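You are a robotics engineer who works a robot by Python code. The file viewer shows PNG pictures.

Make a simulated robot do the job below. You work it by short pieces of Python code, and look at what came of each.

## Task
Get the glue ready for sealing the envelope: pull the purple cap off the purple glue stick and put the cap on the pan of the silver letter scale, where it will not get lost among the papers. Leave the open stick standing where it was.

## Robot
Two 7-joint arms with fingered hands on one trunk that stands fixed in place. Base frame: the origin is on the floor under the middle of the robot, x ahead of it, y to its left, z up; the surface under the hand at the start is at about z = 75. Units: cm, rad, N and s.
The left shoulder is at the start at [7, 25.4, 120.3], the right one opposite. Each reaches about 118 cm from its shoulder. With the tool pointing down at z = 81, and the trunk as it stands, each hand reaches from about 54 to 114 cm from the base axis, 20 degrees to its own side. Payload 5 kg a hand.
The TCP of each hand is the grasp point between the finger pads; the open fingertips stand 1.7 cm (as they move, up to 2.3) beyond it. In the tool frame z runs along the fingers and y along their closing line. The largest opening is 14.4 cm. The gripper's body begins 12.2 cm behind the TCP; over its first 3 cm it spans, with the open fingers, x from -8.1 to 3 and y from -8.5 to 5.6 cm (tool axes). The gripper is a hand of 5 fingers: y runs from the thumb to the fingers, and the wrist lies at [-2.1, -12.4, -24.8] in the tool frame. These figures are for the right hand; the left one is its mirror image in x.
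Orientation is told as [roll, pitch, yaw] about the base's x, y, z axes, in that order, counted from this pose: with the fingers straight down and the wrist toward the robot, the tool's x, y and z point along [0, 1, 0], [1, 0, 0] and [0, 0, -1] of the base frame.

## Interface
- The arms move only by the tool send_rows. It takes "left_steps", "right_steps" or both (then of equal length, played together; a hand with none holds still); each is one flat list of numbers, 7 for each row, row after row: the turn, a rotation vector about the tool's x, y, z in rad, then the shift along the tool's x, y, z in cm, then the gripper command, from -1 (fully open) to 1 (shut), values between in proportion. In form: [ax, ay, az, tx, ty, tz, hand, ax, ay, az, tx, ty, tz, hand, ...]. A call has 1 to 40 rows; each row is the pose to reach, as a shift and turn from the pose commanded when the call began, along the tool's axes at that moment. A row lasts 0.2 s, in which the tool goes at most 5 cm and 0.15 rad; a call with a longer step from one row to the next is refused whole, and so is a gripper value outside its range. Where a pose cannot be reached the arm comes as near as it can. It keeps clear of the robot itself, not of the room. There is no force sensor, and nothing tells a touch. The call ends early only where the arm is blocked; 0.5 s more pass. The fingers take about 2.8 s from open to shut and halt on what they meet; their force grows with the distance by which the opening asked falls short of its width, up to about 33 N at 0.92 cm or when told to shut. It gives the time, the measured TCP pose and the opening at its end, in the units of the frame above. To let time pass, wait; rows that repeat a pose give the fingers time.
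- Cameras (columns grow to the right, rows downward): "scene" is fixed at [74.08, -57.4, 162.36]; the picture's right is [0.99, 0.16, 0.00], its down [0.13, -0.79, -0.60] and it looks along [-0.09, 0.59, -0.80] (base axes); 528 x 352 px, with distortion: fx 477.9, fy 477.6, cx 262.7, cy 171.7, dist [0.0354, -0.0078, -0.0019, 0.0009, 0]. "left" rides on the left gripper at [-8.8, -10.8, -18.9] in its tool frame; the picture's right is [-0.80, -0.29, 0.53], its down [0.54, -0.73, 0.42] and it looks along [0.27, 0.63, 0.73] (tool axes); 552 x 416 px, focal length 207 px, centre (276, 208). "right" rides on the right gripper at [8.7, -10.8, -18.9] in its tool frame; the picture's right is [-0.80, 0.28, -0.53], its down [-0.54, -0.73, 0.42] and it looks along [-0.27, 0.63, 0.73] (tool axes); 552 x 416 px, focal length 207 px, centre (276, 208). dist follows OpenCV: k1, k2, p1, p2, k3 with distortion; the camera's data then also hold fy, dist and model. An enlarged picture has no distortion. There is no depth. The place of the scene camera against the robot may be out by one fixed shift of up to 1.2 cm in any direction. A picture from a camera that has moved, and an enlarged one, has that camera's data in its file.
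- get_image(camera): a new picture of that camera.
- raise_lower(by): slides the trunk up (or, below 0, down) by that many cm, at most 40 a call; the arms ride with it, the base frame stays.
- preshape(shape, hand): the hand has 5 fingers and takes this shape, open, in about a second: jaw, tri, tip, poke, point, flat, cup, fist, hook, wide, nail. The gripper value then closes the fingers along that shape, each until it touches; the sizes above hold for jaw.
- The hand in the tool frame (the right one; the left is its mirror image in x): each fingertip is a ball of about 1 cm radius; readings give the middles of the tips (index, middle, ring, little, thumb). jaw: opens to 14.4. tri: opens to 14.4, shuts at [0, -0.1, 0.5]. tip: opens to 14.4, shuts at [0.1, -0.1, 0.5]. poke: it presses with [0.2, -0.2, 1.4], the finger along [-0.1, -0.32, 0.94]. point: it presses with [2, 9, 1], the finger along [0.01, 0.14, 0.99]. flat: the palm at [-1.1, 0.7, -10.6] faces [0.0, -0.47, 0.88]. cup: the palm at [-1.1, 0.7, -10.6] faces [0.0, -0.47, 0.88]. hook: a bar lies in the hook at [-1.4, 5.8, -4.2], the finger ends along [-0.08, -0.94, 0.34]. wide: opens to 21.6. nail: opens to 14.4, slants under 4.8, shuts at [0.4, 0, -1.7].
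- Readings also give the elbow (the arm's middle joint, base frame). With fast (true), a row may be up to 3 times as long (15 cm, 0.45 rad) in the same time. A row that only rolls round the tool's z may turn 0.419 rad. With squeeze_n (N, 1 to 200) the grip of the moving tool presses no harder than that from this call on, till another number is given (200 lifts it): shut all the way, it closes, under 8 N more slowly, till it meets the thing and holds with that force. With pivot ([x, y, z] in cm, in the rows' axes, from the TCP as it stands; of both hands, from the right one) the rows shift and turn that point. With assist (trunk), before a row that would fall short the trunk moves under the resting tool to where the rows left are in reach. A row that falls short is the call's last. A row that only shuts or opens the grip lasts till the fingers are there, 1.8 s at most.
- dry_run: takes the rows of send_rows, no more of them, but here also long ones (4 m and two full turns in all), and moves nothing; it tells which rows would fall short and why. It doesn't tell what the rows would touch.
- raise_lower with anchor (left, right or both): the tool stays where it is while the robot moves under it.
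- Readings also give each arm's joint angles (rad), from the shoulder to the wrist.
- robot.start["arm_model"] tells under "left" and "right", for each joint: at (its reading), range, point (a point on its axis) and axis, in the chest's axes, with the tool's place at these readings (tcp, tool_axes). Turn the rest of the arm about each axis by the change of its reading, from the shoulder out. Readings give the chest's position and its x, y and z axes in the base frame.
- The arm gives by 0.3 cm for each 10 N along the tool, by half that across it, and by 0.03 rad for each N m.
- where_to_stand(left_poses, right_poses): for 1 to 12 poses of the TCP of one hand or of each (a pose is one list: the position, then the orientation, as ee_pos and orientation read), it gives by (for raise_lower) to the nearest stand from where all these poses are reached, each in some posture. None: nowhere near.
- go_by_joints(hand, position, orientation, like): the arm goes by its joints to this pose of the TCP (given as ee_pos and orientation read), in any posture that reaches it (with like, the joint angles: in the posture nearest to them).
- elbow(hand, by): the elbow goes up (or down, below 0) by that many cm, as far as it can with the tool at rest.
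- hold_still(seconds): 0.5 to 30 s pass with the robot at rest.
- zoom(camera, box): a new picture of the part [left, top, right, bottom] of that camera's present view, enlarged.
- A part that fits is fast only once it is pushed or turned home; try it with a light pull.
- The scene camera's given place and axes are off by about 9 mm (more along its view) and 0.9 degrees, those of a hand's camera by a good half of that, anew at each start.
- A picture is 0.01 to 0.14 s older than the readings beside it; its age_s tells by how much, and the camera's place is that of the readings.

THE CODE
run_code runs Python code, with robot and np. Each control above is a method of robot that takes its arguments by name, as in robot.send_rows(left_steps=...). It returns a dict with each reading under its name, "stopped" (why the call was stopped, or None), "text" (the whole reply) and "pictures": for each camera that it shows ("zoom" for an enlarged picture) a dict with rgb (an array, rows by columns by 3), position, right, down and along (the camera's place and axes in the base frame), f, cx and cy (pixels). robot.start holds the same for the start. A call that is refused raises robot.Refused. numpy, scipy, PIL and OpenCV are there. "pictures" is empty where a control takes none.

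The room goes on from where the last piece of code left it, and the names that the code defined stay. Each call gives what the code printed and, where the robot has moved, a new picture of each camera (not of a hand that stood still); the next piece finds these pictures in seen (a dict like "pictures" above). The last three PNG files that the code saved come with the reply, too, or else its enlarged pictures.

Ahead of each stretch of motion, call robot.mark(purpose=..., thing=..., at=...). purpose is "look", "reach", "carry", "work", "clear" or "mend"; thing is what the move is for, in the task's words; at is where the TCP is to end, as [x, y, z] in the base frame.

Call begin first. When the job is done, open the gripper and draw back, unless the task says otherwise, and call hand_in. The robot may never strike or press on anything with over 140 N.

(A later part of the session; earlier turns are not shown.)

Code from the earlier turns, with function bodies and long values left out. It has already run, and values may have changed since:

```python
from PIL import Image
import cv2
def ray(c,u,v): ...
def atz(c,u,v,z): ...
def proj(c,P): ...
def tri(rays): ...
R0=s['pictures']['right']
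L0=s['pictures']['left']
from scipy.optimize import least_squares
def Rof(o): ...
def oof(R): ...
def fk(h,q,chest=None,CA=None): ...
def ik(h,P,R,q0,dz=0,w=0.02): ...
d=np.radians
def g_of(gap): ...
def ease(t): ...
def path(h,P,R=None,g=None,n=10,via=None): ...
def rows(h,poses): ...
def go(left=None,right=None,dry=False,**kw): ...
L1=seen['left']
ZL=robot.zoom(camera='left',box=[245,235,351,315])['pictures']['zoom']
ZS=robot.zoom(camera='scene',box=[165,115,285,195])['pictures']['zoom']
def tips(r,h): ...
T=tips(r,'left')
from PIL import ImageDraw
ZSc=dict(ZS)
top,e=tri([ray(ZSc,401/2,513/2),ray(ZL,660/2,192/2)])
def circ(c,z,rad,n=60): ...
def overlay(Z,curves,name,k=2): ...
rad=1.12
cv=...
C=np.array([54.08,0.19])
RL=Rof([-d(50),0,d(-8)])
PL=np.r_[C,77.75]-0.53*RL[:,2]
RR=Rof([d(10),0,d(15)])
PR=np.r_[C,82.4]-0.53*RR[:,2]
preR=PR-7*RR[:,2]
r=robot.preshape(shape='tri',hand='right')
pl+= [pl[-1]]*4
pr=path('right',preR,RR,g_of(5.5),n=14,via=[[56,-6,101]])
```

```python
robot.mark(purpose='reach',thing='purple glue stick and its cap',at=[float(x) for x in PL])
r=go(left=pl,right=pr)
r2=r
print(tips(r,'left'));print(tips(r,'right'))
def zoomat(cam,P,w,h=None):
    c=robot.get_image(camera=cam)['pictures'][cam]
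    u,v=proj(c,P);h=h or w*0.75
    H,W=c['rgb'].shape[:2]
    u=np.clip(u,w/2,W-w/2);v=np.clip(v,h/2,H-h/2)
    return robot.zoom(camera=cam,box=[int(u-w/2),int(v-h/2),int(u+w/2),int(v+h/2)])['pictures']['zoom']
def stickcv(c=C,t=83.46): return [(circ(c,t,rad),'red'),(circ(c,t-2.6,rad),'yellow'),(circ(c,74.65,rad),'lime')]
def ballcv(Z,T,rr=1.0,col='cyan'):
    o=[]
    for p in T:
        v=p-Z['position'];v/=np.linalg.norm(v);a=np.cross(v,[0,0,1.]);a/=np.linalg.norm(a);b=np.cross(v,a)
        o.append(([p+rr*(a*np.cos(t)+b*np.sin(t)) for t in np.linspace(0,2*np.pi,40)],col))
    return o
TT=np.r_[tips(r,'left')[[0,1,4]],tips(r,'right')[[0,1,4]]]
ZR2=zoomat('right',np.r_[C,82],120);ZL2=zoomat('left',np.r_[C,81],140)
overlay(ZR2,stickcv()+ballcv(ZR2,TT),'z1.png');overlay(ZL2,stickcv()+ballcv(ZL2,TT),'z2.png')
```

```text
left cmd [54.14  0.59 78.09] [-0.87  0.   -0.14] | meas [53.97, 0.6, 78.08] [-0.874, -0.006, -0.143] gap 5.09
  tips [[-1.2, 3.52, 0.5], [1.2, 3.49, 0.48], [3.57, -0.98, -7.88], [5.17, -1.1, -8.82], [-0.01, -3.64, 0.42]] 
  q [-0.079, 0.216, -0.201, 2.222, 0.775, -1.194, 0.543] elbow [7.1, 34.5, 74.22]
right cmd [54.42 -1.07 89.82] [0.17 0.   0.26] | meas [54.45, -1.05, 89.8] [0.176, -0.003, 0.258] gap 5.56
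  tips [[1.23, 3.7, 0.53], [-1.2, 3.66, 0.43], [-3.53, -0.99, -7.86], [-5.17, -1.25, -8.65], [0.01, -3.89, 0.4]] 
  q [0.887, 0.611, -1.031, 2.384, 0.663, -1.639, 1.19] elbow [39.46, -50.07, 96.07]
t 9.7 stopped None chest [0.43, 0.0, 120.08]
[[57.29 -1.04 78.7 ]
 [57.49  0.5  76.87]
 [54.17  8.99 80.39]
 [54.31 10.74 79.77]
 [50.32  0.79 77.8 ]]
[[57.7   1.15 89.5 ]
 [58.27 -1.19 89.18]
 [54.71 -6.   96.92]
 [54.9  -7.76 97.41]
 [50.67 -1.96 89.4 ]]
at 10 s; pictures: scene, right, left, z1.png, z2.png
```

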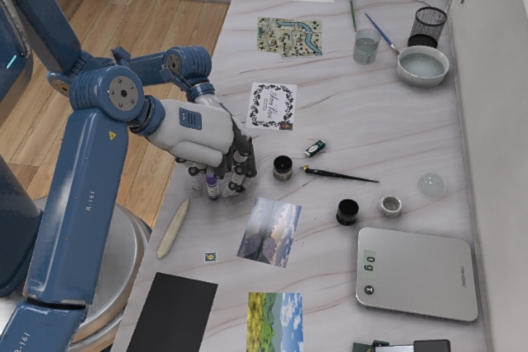

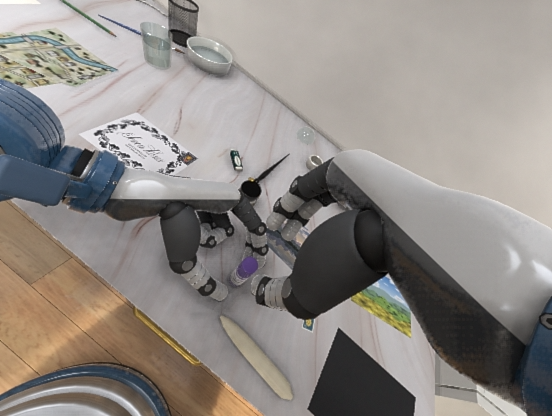

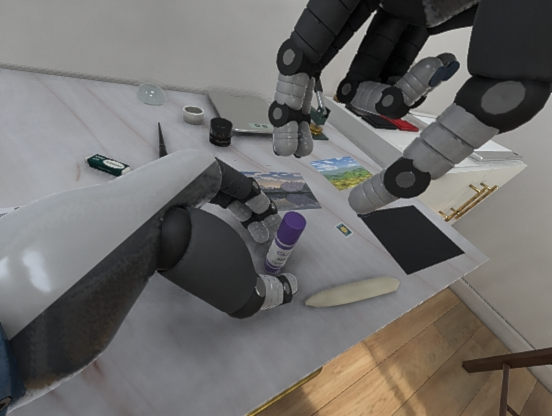

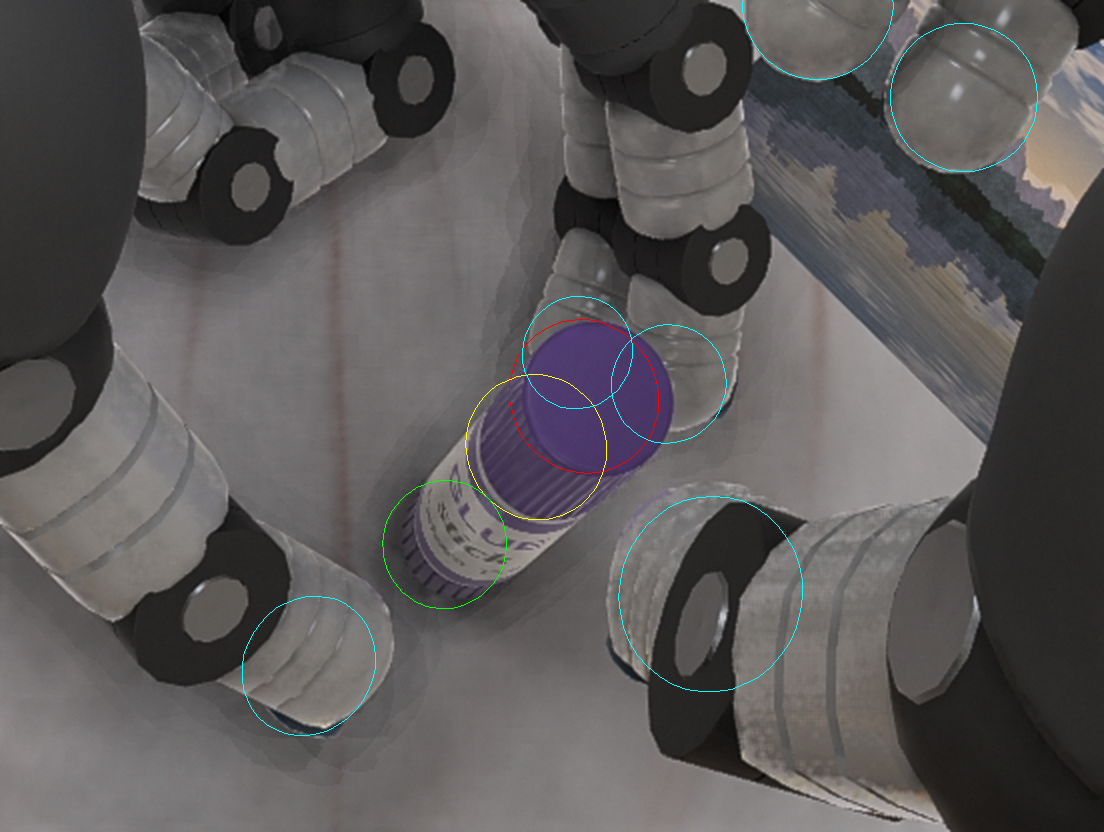

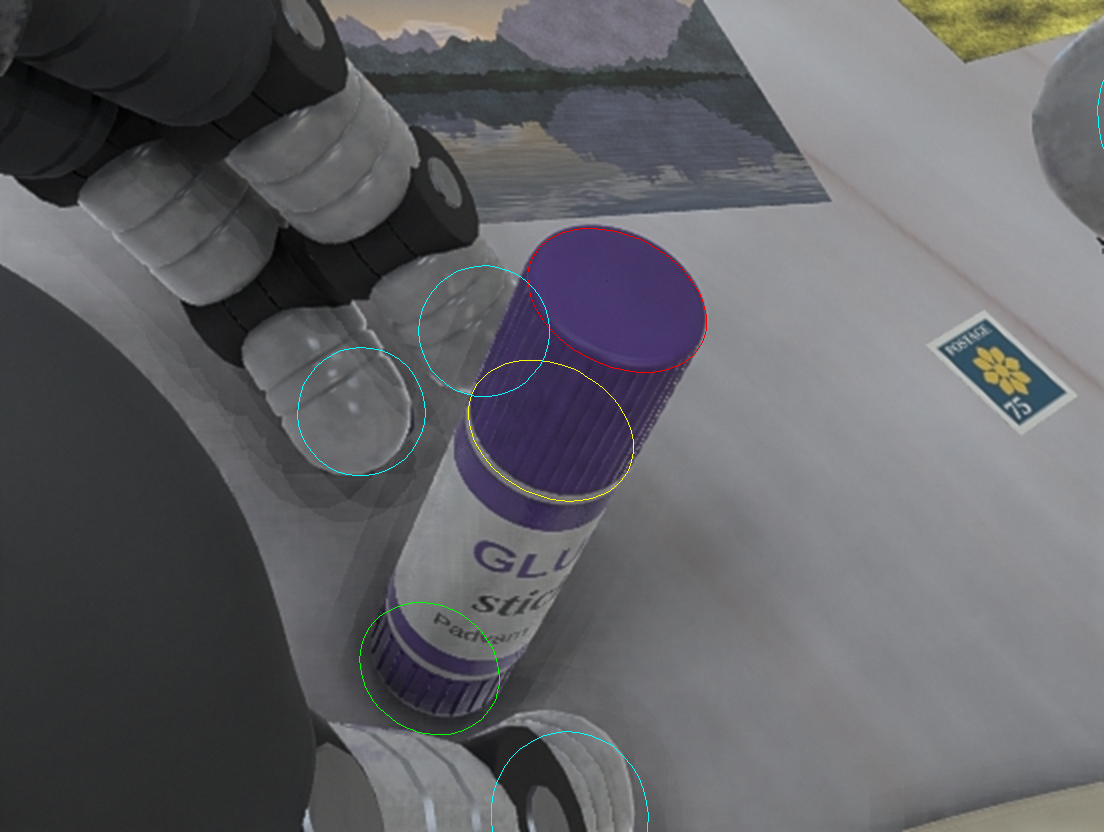

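```python
PL2=PL+np.array([0.08,-0.1,0.05])
robot.mark(purpose='reach',thing='purple glue stick',at=[float(x) for x in PL2])
r=go(left=[(PL2,RL,g_of(4.2)),(PL2,RL,g_of(3.4)),(PL2,RL,1.0),(PL2,RL,1.0)],squeeze_n=7)
TT=np.r_[tips(r,'left')[[0,1,4]],tips(r,'right')[[0,1,4]]];print(TT)
ZR2=zoomat('right',np.r_[C,82],120);ZL2=zoomat('left',np.r_[C,81],140)
overlay(ZR2,stickcv()+ballcv(ZR2,TT),'z1.png');overlay(ZL2,stickcv()+ballcv(ZL2,TT),'z2.png')
```

```text
left cmd [54.22  0.49 78.14] [-0.87  0.   -0.14] | meas [54.07, 0.51, 78.15] [-0.874, -0.006, -0.143] gap 1.68
  tips [[-1.22, 1.88, 0.65], [1.19, 1.64, 0.62], [3.5, -1.03, -8.44], [5.04, -1.14, -9.3], [0.04, -2.0, 0.4]] 
  q [-0.075, 0.215, -0.202, 2.22, 0.771, -1.196, 0.545] elbow [6.55, 34.58, 73.97]
t 12.3 stopped None chest [0.43, 0.0, 120.08]
[[55.75 -1.03 78.68]
 [55.74  0.56 76.85]
 [52.05  0.52 77.85]
 [57.69  1.17 89.49]
 [58.27 -1.17 89.16]
 [50.67 -1.96 89.39]]
at 12 s; pictures: scene, left, z1.png, z2.png
```

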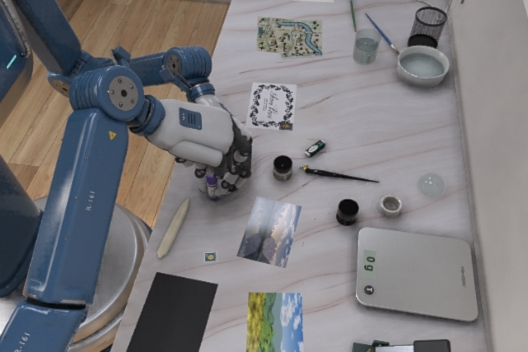

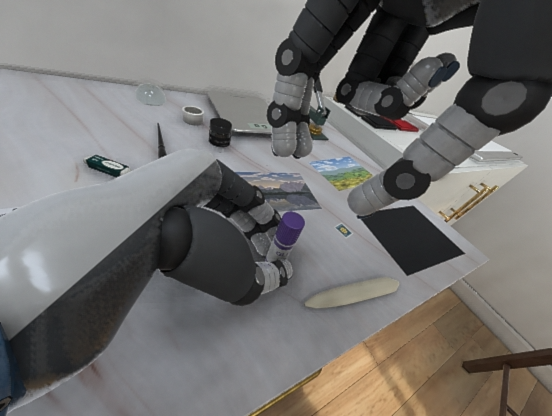

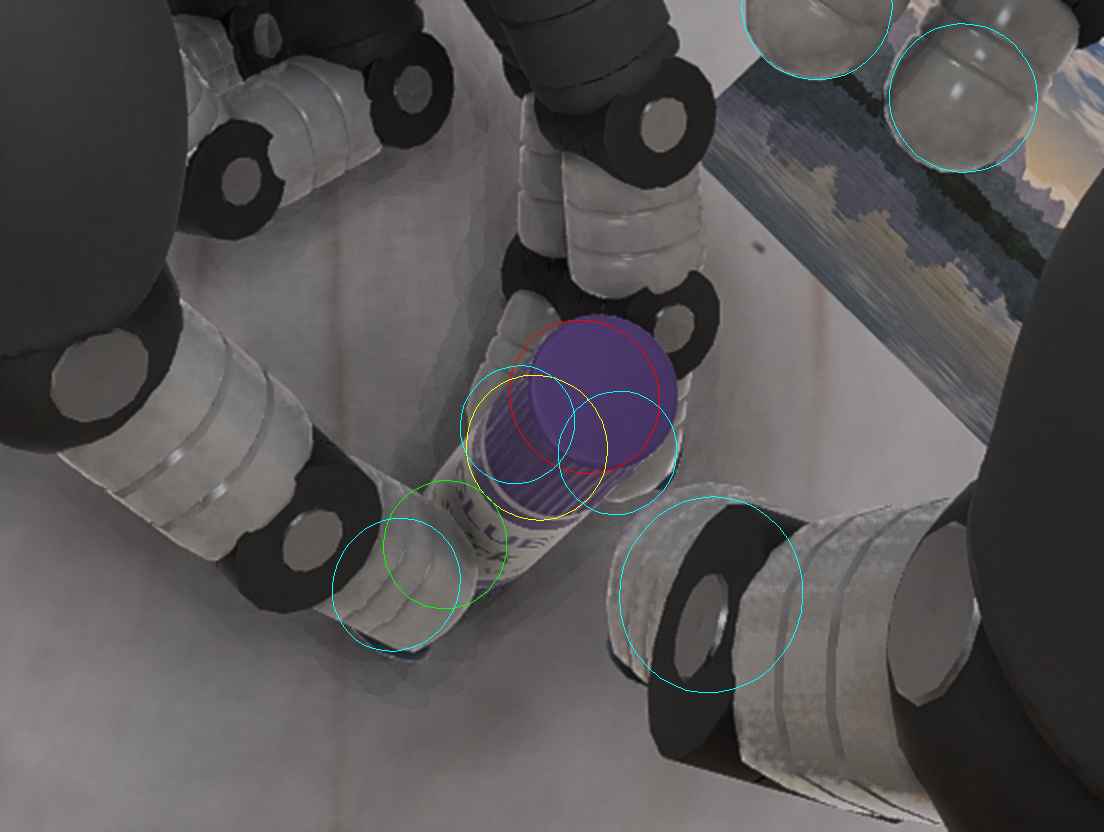

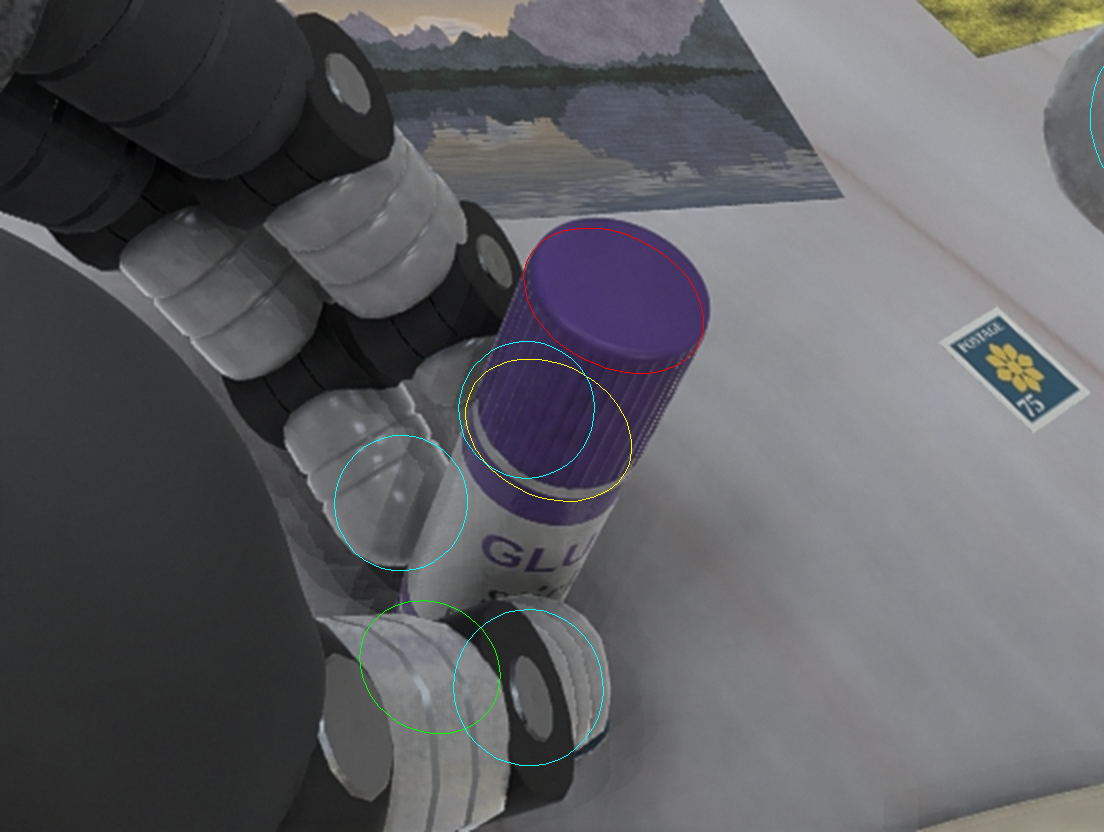

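```python
top2,e=tri([ray(ZR2,603/2,390/2),ray(ZL2,618/2,288/2)]);print(top2,e,atz(ZR2,603/2,390/2,83.46),atz(ZL2,618/2,288/2,83.46))
C2=np.array([54.2,0.02])
PR=np.r_[C2,82.4]-0.53*RR[:,2]+0.08*RR[:,1]
robot.mark(purpose='reach',thing='purple cap',at=[float(x) for x in PR])
pr=path('right',PR,RR,g_of(4.2),n=7)
r=go(left=[(PL2,RL,1.0)]*7,right=pr,squeeze_n=25)
def look(cc=None,t=83.46):
    global TT,ZR2,ZL2
    cc=C2 if cc is None else cc
    TT=np.r_[tips(r,'left')[[0,1,4]],tips(r,'right')[[0,1,4]]];print(TT)
    ZR2=zoomat('right',np.r_[cc,82],130);ZL2=zoomat('left',np.r_[cc,82],150)
    overlay(ZR2,stickcv(cc,t)+ballcv(ZR2,TT),'z1.png');overlay(ZL2,stickcv(cc,t)+ballcv(ZL2,TT),'z2.png')
look()
```

```text
[54.29  0.03 83.41] [0.04, 0.04] [54.31  0.04 83.46] [54.21  0.07 83.46]
left cmd [54.22  0.49 78.14] [-0.87  0.   -0.14] | meas [54.1, 0.54, 78.11] [-0.879, 0.004, -0.137] gap 1.52
  tips [[-1.3, 1.63, 0.6], [1.25, 1.48, 0.57], [3.57, -0.59, -9.31], [5.34, -0.8, -10.02], [0.01, -1.86, 0.41]] 
  q [-0.075, 0.213, -0.201, 2.213, 0.778, -1.196, 0.546] elbow [7.03, 34.57, 74.04]
right cmd [54.3  -0.05 82.92] [0.17 0.   0.26] | meas [54.13, -0.04, 83.2] [0.177, -0.012, 0.259] gap 4.1
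  tips [[1.16, 2.8, 0.53], [-1.21, 2.95, 0.52], [-3.49, -0.97, -7.98], [-5.13, -1.08, -8.93], [0.0, -2.82, 0.24]] 
  q [0.792, 0.621, -1.117, 2.344, 0.513, -1.531, 1.187] elbow [36.31, -50.05, 93.27]
t 14.2 stopped None chest [0.34, 0.05, 120.26]
[[55.54 -0.96 78.72]
 [55.61  0.69 76.78]
 [52.21  0.49 77.85]
 [56.52  1.87 82.92]
 [57.27 -0.35 82.51]
 [51.4  -0.72 82.93]]
at 14 s; pictures: scene, right, z1.png, z2.png
```

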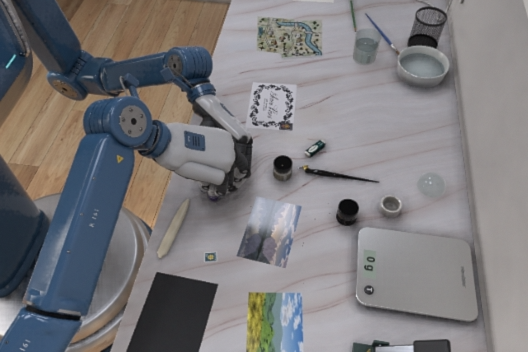

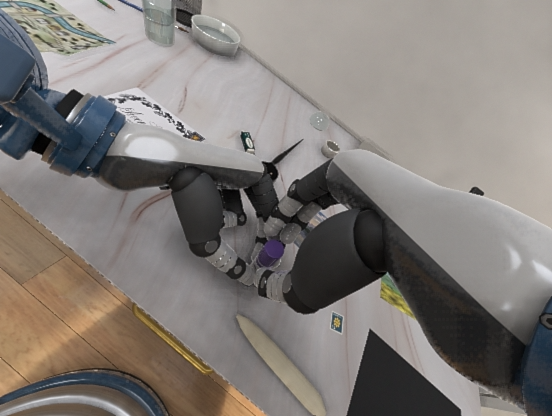

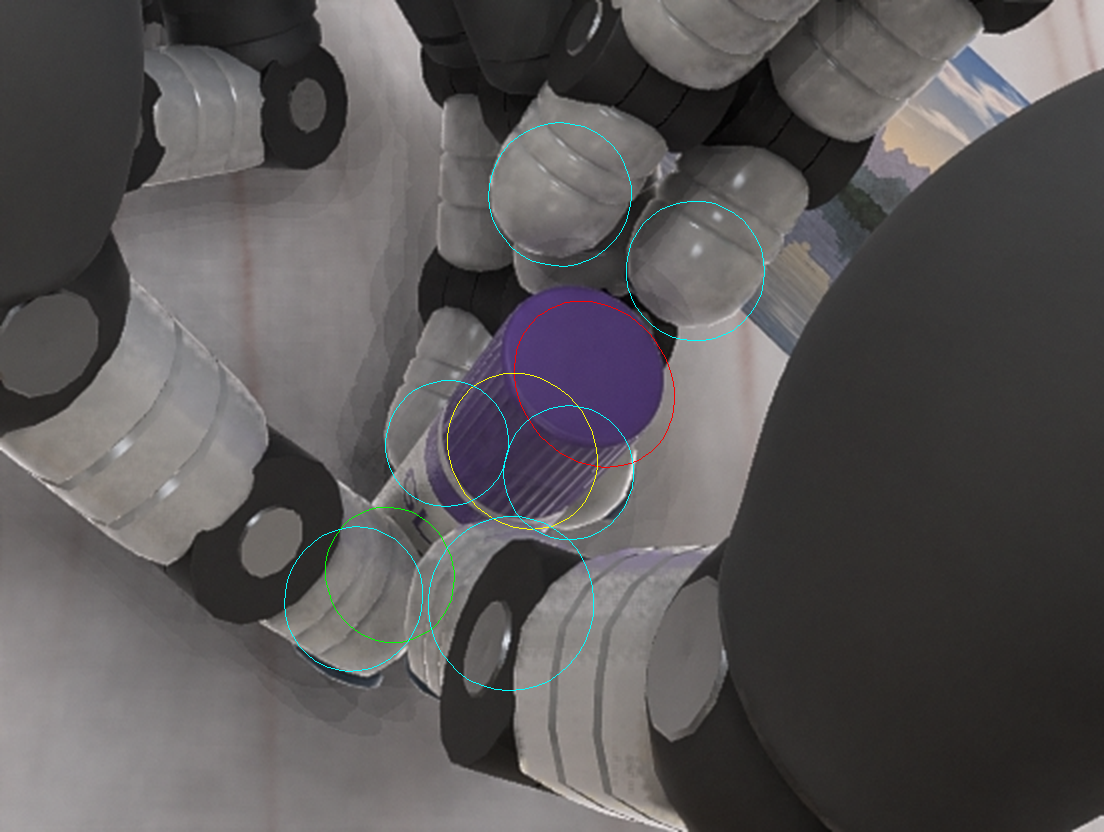

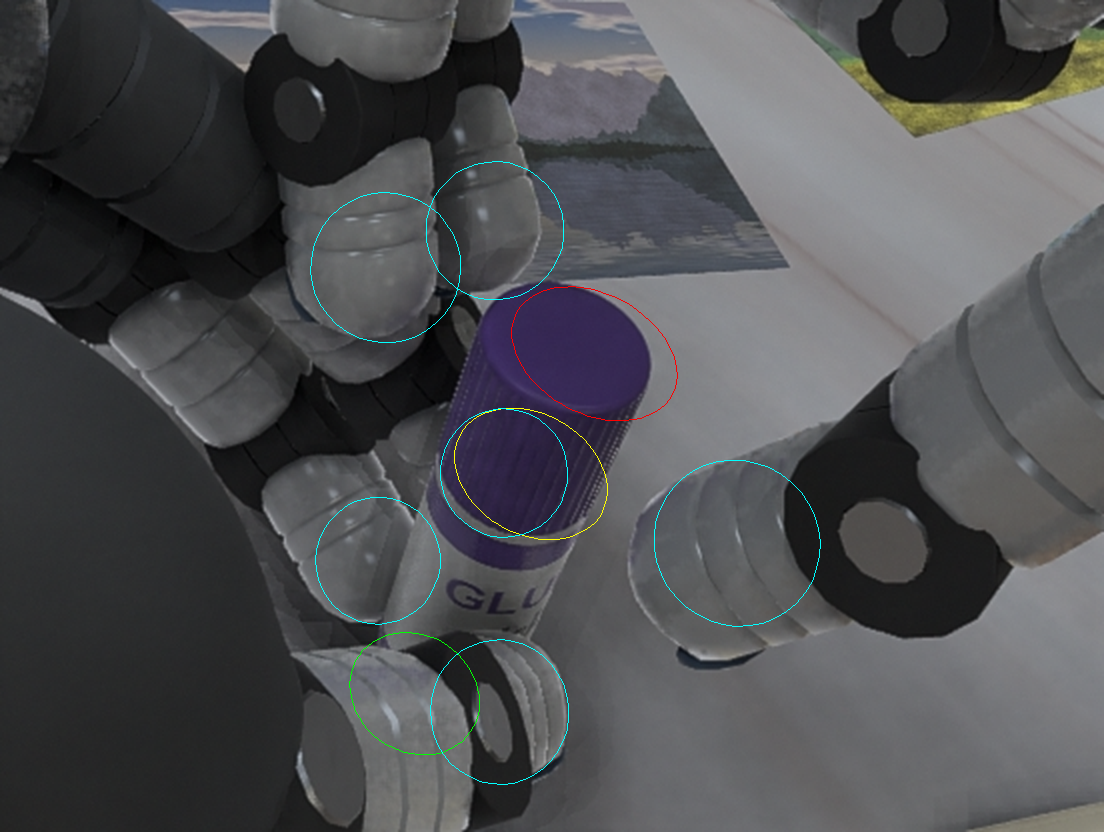

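```python
top3,e=tri([ray(ZR2,583/2,367/2),ray(ZL2,566/2,345/2)]);print(top3,e)
PR2=PR+np.array([0.0,0.15,0.0])
robot.mark(purpose='reach',thing='purple cap',at=[float(x) for x in PR2])
up=np.array([0,0,1.])
r=go(right=[(PR2+0.25*up,RR,g_of(3.2)),(PR2+0.15*up,RR,g_of(2.5)),(PR2,RR,g_of(2.0)),(PR2,RR,1.0),(PR2,RR,1.0)],squeeze_n=25)
look(np.array([54.2,0.2]))
```

```text
[54.43  0.25 83.28] [0.06, 0.06]
right cmd [54.3   0.1  82.92] [0.17 0.   0.26] | meas [54.22, 0.11, 82.85] [0.177, -0.002, 0.262] gap 1.32
  tips [[1.29, 1.48, 0.46], [-1.21, 1.42, 0.44], [-3.55, -1.01, -8.22], [-5.13, -1.08, -9.11], [-0.03, -2.01, 0.42]] 
  q [0.791, 0.616, -1.119, 2.335, 0.517, -1.532, 1.183] elbow [36.45, -50.02, 93.27]
t 15.9 stopped None chest [0.38, 0.07, 120.25]
[[55.5  -0.99 78.79]
 [55.6   0.67 76.85]
 [52.2   0.48 77.89]
 [55.3   1.8  82.63]
 [55.88 -0.6  82.21]
 [52.27 -0.37 82.43]]
at 16 s; pictures: scene, right, z1.png, z2.png
```

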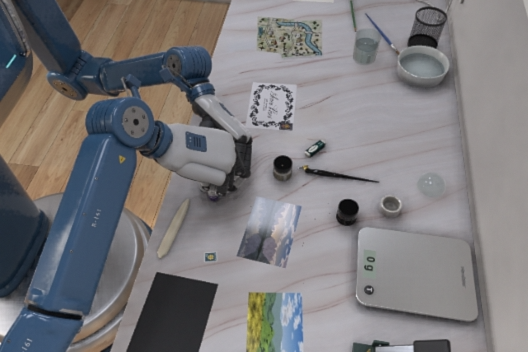

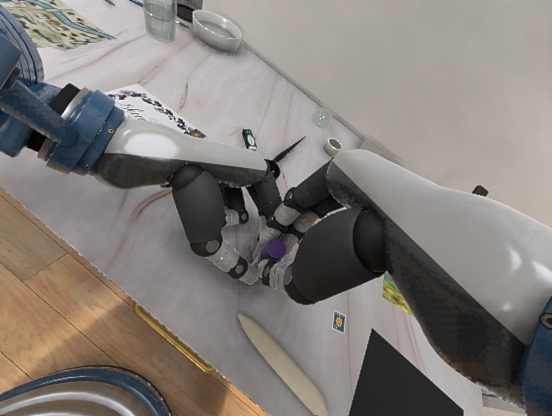

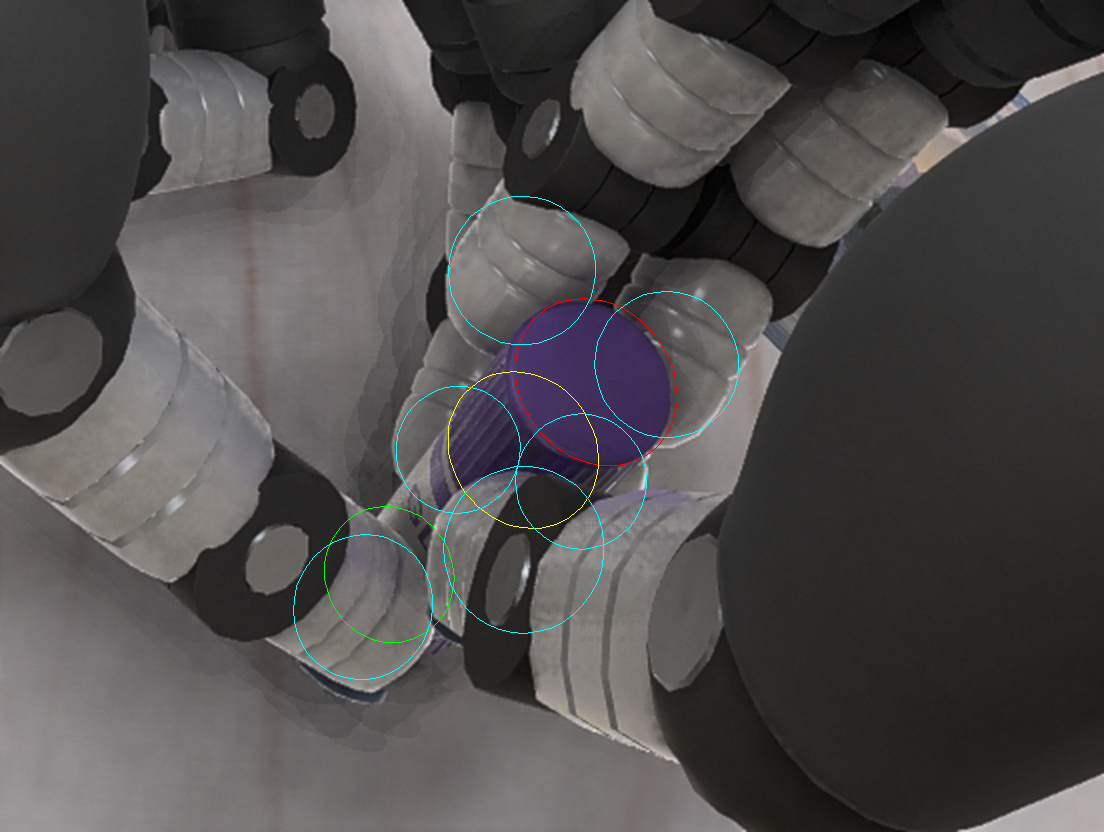

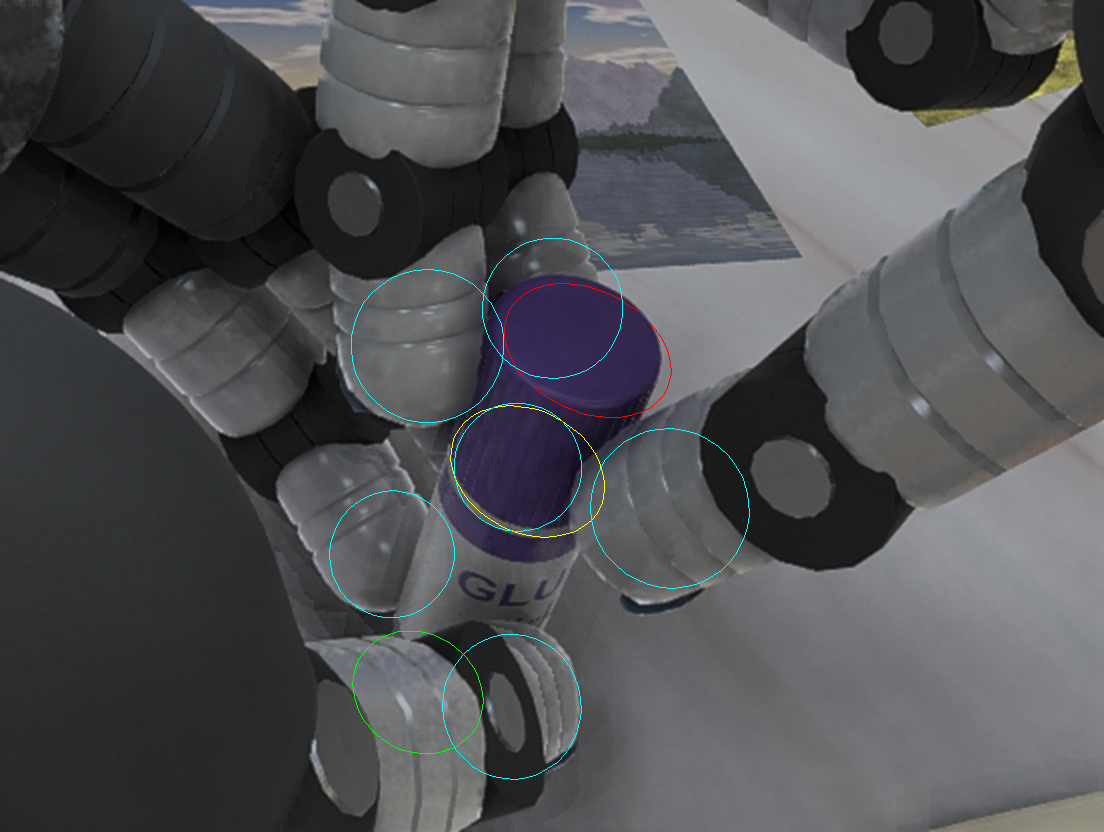

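```python
ax=np.array([0.02,0.025,1.0])
hs=[0.2,0.5,0.8,1.1,1.5,1.9,2.4,3.0,3.7,4.4,4.9,5.1]
robot.mark(purpose='work',thing='purple cap',at=[float(x) for x in PR2+ax*hs[-1]])
r=go(right=[(PR2+ax*h,RR,1.0) for h in hs])
print(r['left_ee_pos'],r['left_orientation'],r['left_finger_gap'])
TT=np.r_[tips(r,'left')[[0,1,4]],tips(r,'right')[[0,1,4]]];print(TT)
ZR2=zoomat('right',np.r_[C2,84],130);ZL2=zoomat('left',np.r_[C2,83],190)
overlay(ZR2,[],'z1.png');overlay(ZL2,stickcv(np.array([54.2,0.2])),'z2.png')
```

```text
right cmd [54.4   0.23 88.02] [0.17 0.   0.26] | meas [54.35, 0.29, 88.03] [0.177, -0.003, 0.262] gap 1.16
  tips [[1.36, 1.45, 0.67], [-1.33, 1.36, 0.49], [-3.63, -0.56, -9.2], [-5.22, -0.81, -10.06], [-0.05, -1.77, 0.36]] 
  q [0.86, 0.585, -1.059, 2.367, 0.611, -1.628, 1.19] elbow [39.06, -48.56, 95.35]
t 18.6 stopped None chest [0.38, 0.08, 120.25]
[54.09, 0.54, 78.18] [-0.875, -0.005, -0.144] 1.45
[[55.55 -0.95 78.75]
 [55.61  0.69 76.86]
 [52.21  0.5  77.9 ]
 [55.37  2.07 87.61]
 [55.98 -0.54 87.32]
 [52.64 -0.15 87.66]]
at 19 s; pictures: scene, right, z1.png, z2.png
```

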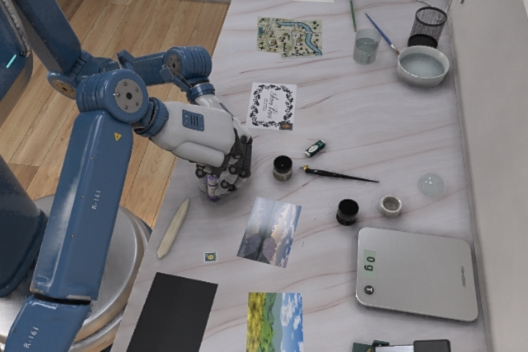

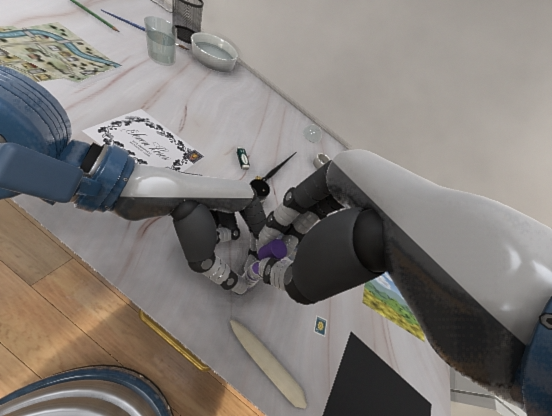

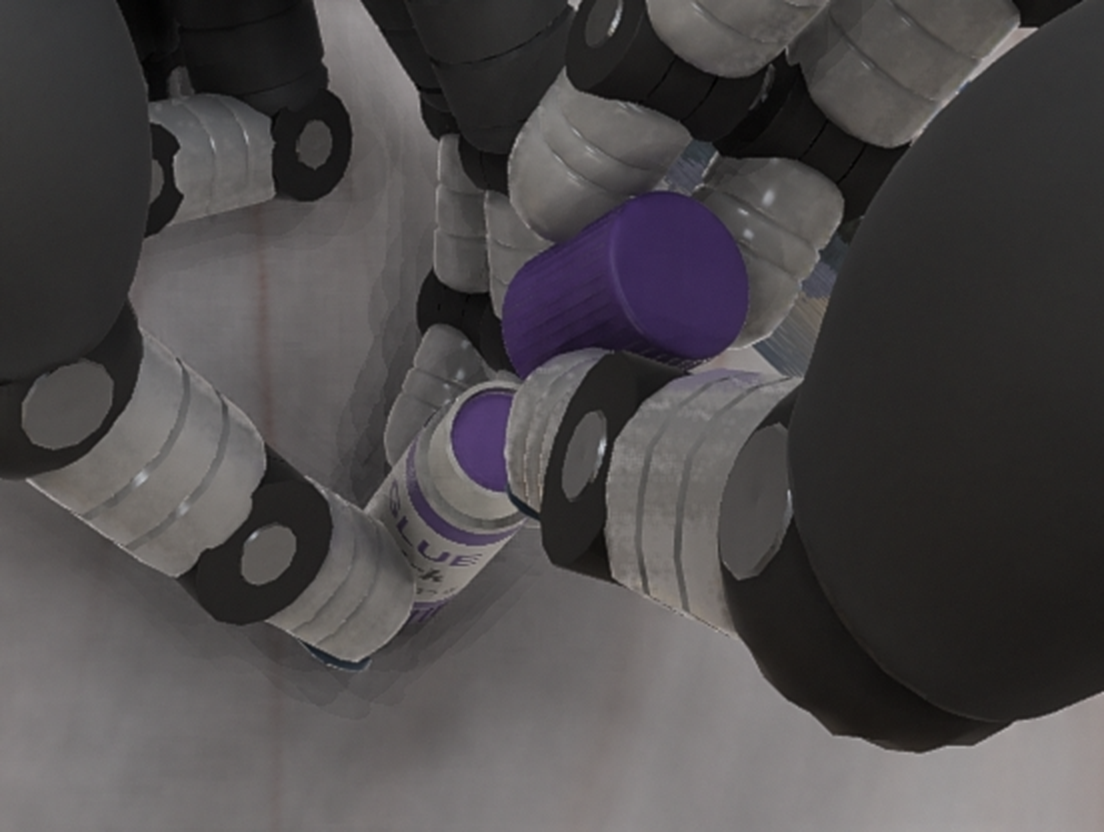

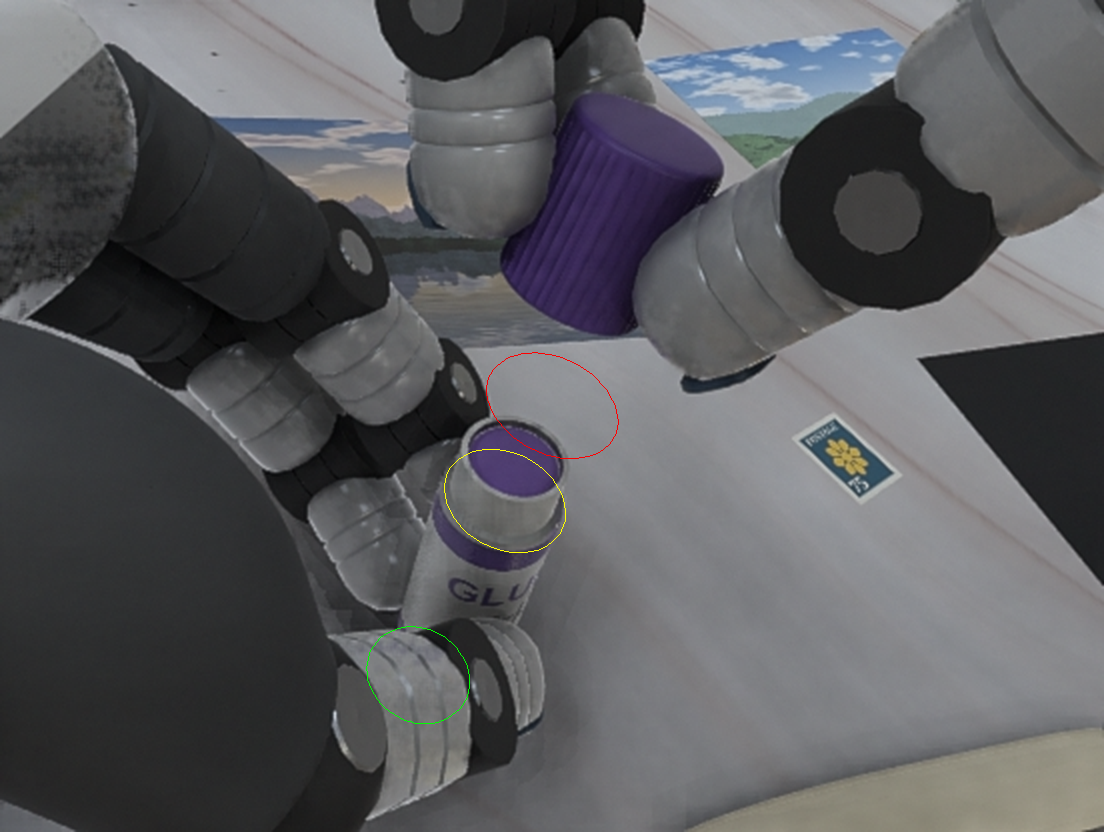

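```python
r4=r
ZRa=zoomat('right',[54.4,0.3,87.3],70);ZLa=zoomat('left',[54.4,0.3,87.3],80)
overlay(ZRa,[],'z1.png');overlay(ZLa,[],'z2.png')
print(tri([ray(ZR2,679/2,277/2),ray(ZL2,648/2,140/2)]),tri([ray(ZR2,568/2,325/2),ray(ZL2,572/2,285/2)]))
ZSa=robot.zoom(camera='scene',box=[170,160,260,220])['pictures']['zoom'];overlay(ZSa,[],'z3.png')
```

```text
(array([54.71,  0.28, 88.43]), [0.01, 0.01]) (array([54.32,  0.88, 86.18]), [0.04, 0.04])
at 19 s; pictures: z1.png, z2.png, z3.png
```

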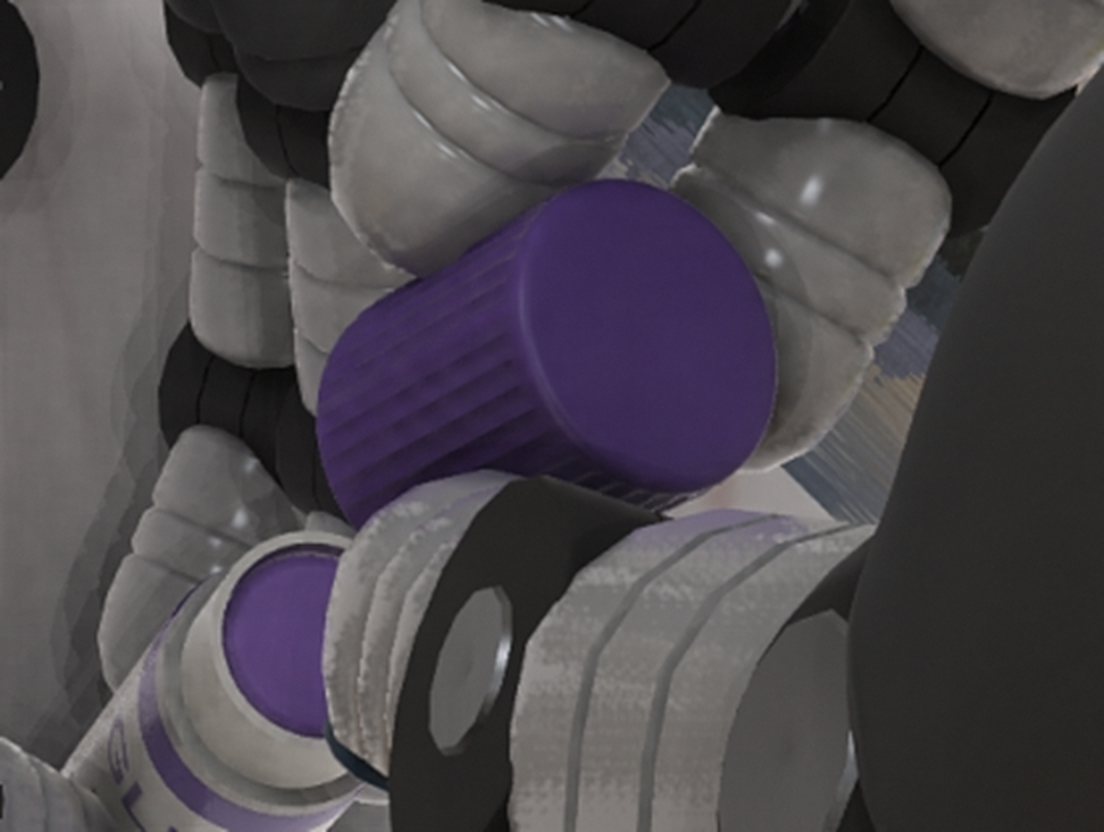

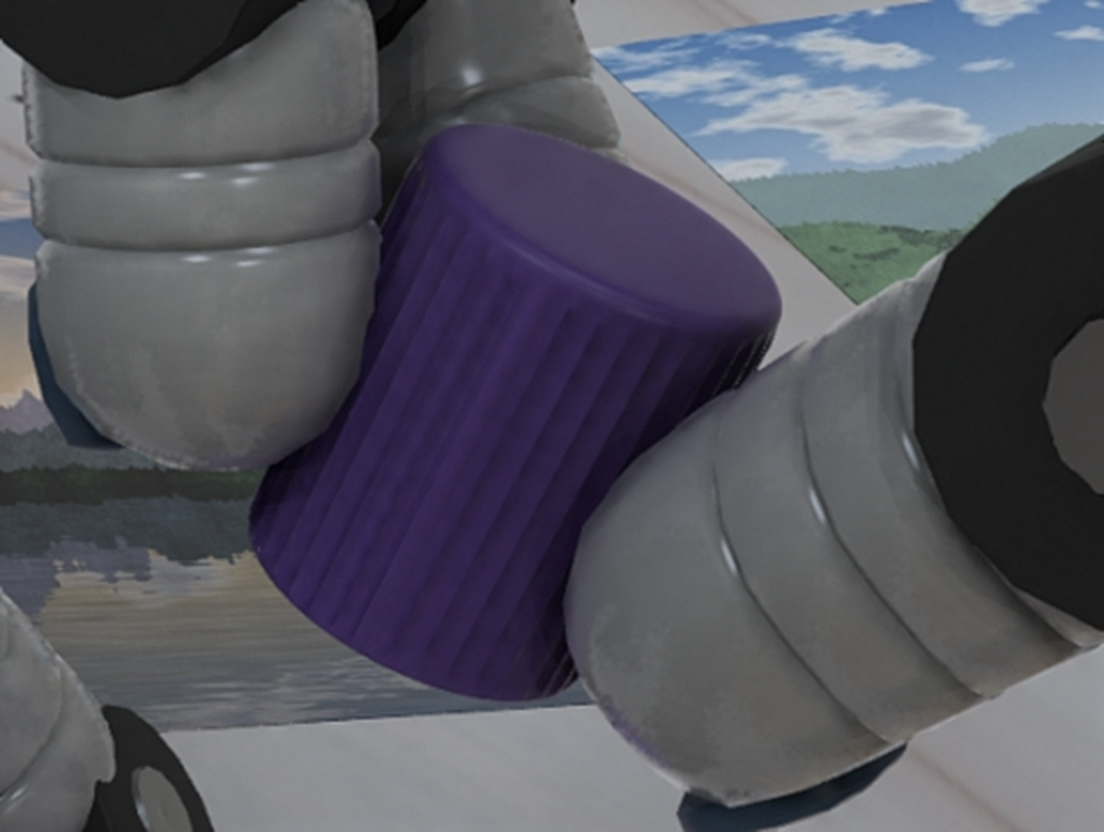

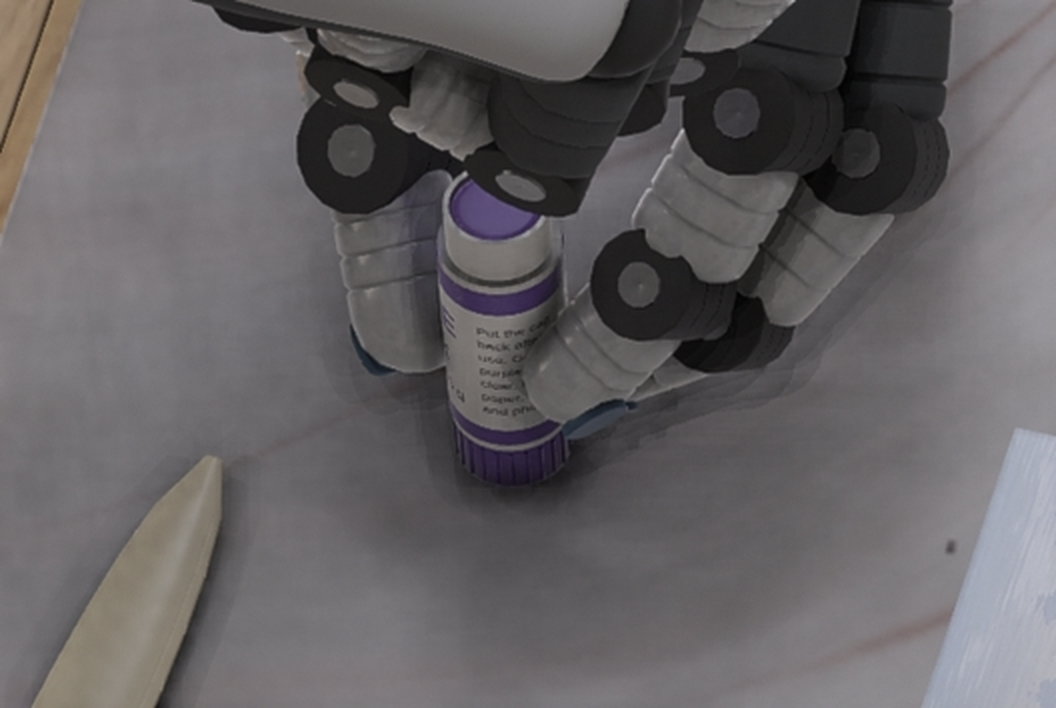

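```python
def ring(c,a,rr,n=180):
    a=a/np.linalg.norm(a);u=np.cross(a,[1,0,0.]);u/=np.linalg.norm(u);v=np.cross(a,u)
    t=np.linspace(0,2*np.pi,n)[:,None]
    return c+rr*(np.cos(t)*u+np.sin(t)*v)
def projN(c,P):
    q=P-c['position'];z=q@c['along']
    return np.c_[c['cx']+c['f']*(q@c['right'])/z,c['cy']+c['f']*(q@c['down'])/z]
def sil(Z,c,a,L,rr):
    pts=projN(Z,np.r_[ring(c,a,rr),ring(c-L*a,a,rr)])*2
    return cv2.convexHull(pts.astype(np.float32))
edgeR=[(615,180),(680,198),(750,268),(777,360),(755,450),(700,492),(500,230),(420,278),(345,330),(318,415),(335,490),(352,525)]
edgeL=[(470,125),(560,137),(660,180),(750,245),(781,305),(765,352),(390,205),(420,155),(255,495),(250,535),(290,600),(380,662),(500,700),(560,692)]
def unpack(x): a=np.array([x[3],x[4],1.]);return x[:3],a/np.linalg.norm(a),x[5],x[6]
def res(x):
    c,a,L,rr=unpack(x);o=[]
    for Z,E,sh in ((ZRa,edgeR,np.zeros(2)),(ZLa,edgeL,x[7:9])):
        H=sil(Z,c,a,L,rr)
        o+=[cv2.pointPolygonTest(H,(float(p[0]+sh[0]),float(p[1]+sh[1])),True) for p in E]
    return np.r_[o,(L-2.6)*30,x[7:9]*0.1]
f=least_squares(res,[54.7,0.28,88.45,0.15,-0.25,2.6,1.12,0.1,0.1],diff_step=None,x_scale=[1,1,1,.3,.3,1,1,50,50],jac=lambda x:np.array([(res(x+e)-res(x-e))/(2*np.abs(e).sum()) for e in np.diag([.01,.01,.01,.005,.005,.01,.01,1,1])]).T)
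c,a,L,rr=unpack(f.x);print(c,a,L,rr,f.x[7:],np.degrees(np.arccos(a[2])),f.fun)
Rm=Rof(r['right_orientation']);Pm=np.array(r['right_ee_pos'])
cap_top_t=Rm.T@(c-Pm);cap_ax_t=Rm.T@a;cap_bot_t=cap_top_t-L*cap_ax_t
print('tool',cap_top_t,cap_bot_t,cap_ax_t)
print('tips above cap bottom',[(np.array(t)-cap_bot_t)@cap_ax_t for t in r['right_fingertips']])
overlay(ZRa,[(ring(c,a,rr),'red'),(ring(c-L*a,a,rr),'yellow')],'z1.png')
overlay(ZLa,[(ring(c,a,rr),'red'),(ring(c-L*a,a,rr),'yellow')],'z2.png')
ZSac=dict(ZSa);ZSac['position']=ZSa['position']+np.array([0.04,0.96,0.72])
print('neck',tri([ray(ZSac,497/2,205/2),ray(ZL2,513/2,459/2)]),'foot',atz(ZSac,513/2,445/2,75))
overlay(ZSac,[(circ([54.08,0.15],75,1.0),'lime'),(circ([54.08,0.15],80.8,1.12),'yellow')],'z3.png')
print('scale T',tri([ray(L1,276.5,147.5),ray(R0,188,188)]),'0g',tri([ray(R0,167.5,175),ray(L0,515,123)]))
```

```text
[54.75  0.31 88.43] [ 0.1  -0.16  0.98] 2.5924870724138804 1.146294025939757 [-11.6    8.08] 11.015898033117692 [ 3.45  0.62 -1.72 -0.24  0.13  0.15  1.28 -1.52 -3.15 -0.28  1.92 -0.11
  3.61 -0.68 -2.23 -2.99  3.5  -0.35 -3.68  1.73  0.12  0.47 -0.54  1.32
 -0.54 -1.72 -0.23 -1.16  0.81]
tool [-0.01  0.39 -0.4 ] [0.01 0.25 2.19] [-0.01  0.05 -1.  ]
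tips above cap bottom [np.float64(1.5673559749739339), np.float64(1.7650496819065749), np.float64(11.356640768906423), np.float64(12.215369691573049), np.float64(1.7153054782222552)]
neck (array([54.32,  0.32, 81.87]), [0.03, 0.03]) foot [54.15 -0.32 75.  ]
scale T (array([ 91.32, -16.2 ,  73.2 ]), [1.19, 1.19]) 0g (array([ 88.28, -11.8 ,  76.31]), [0.01, 0.01])
at 19 s; pictures: z1.png, z2.png, z3.png
```

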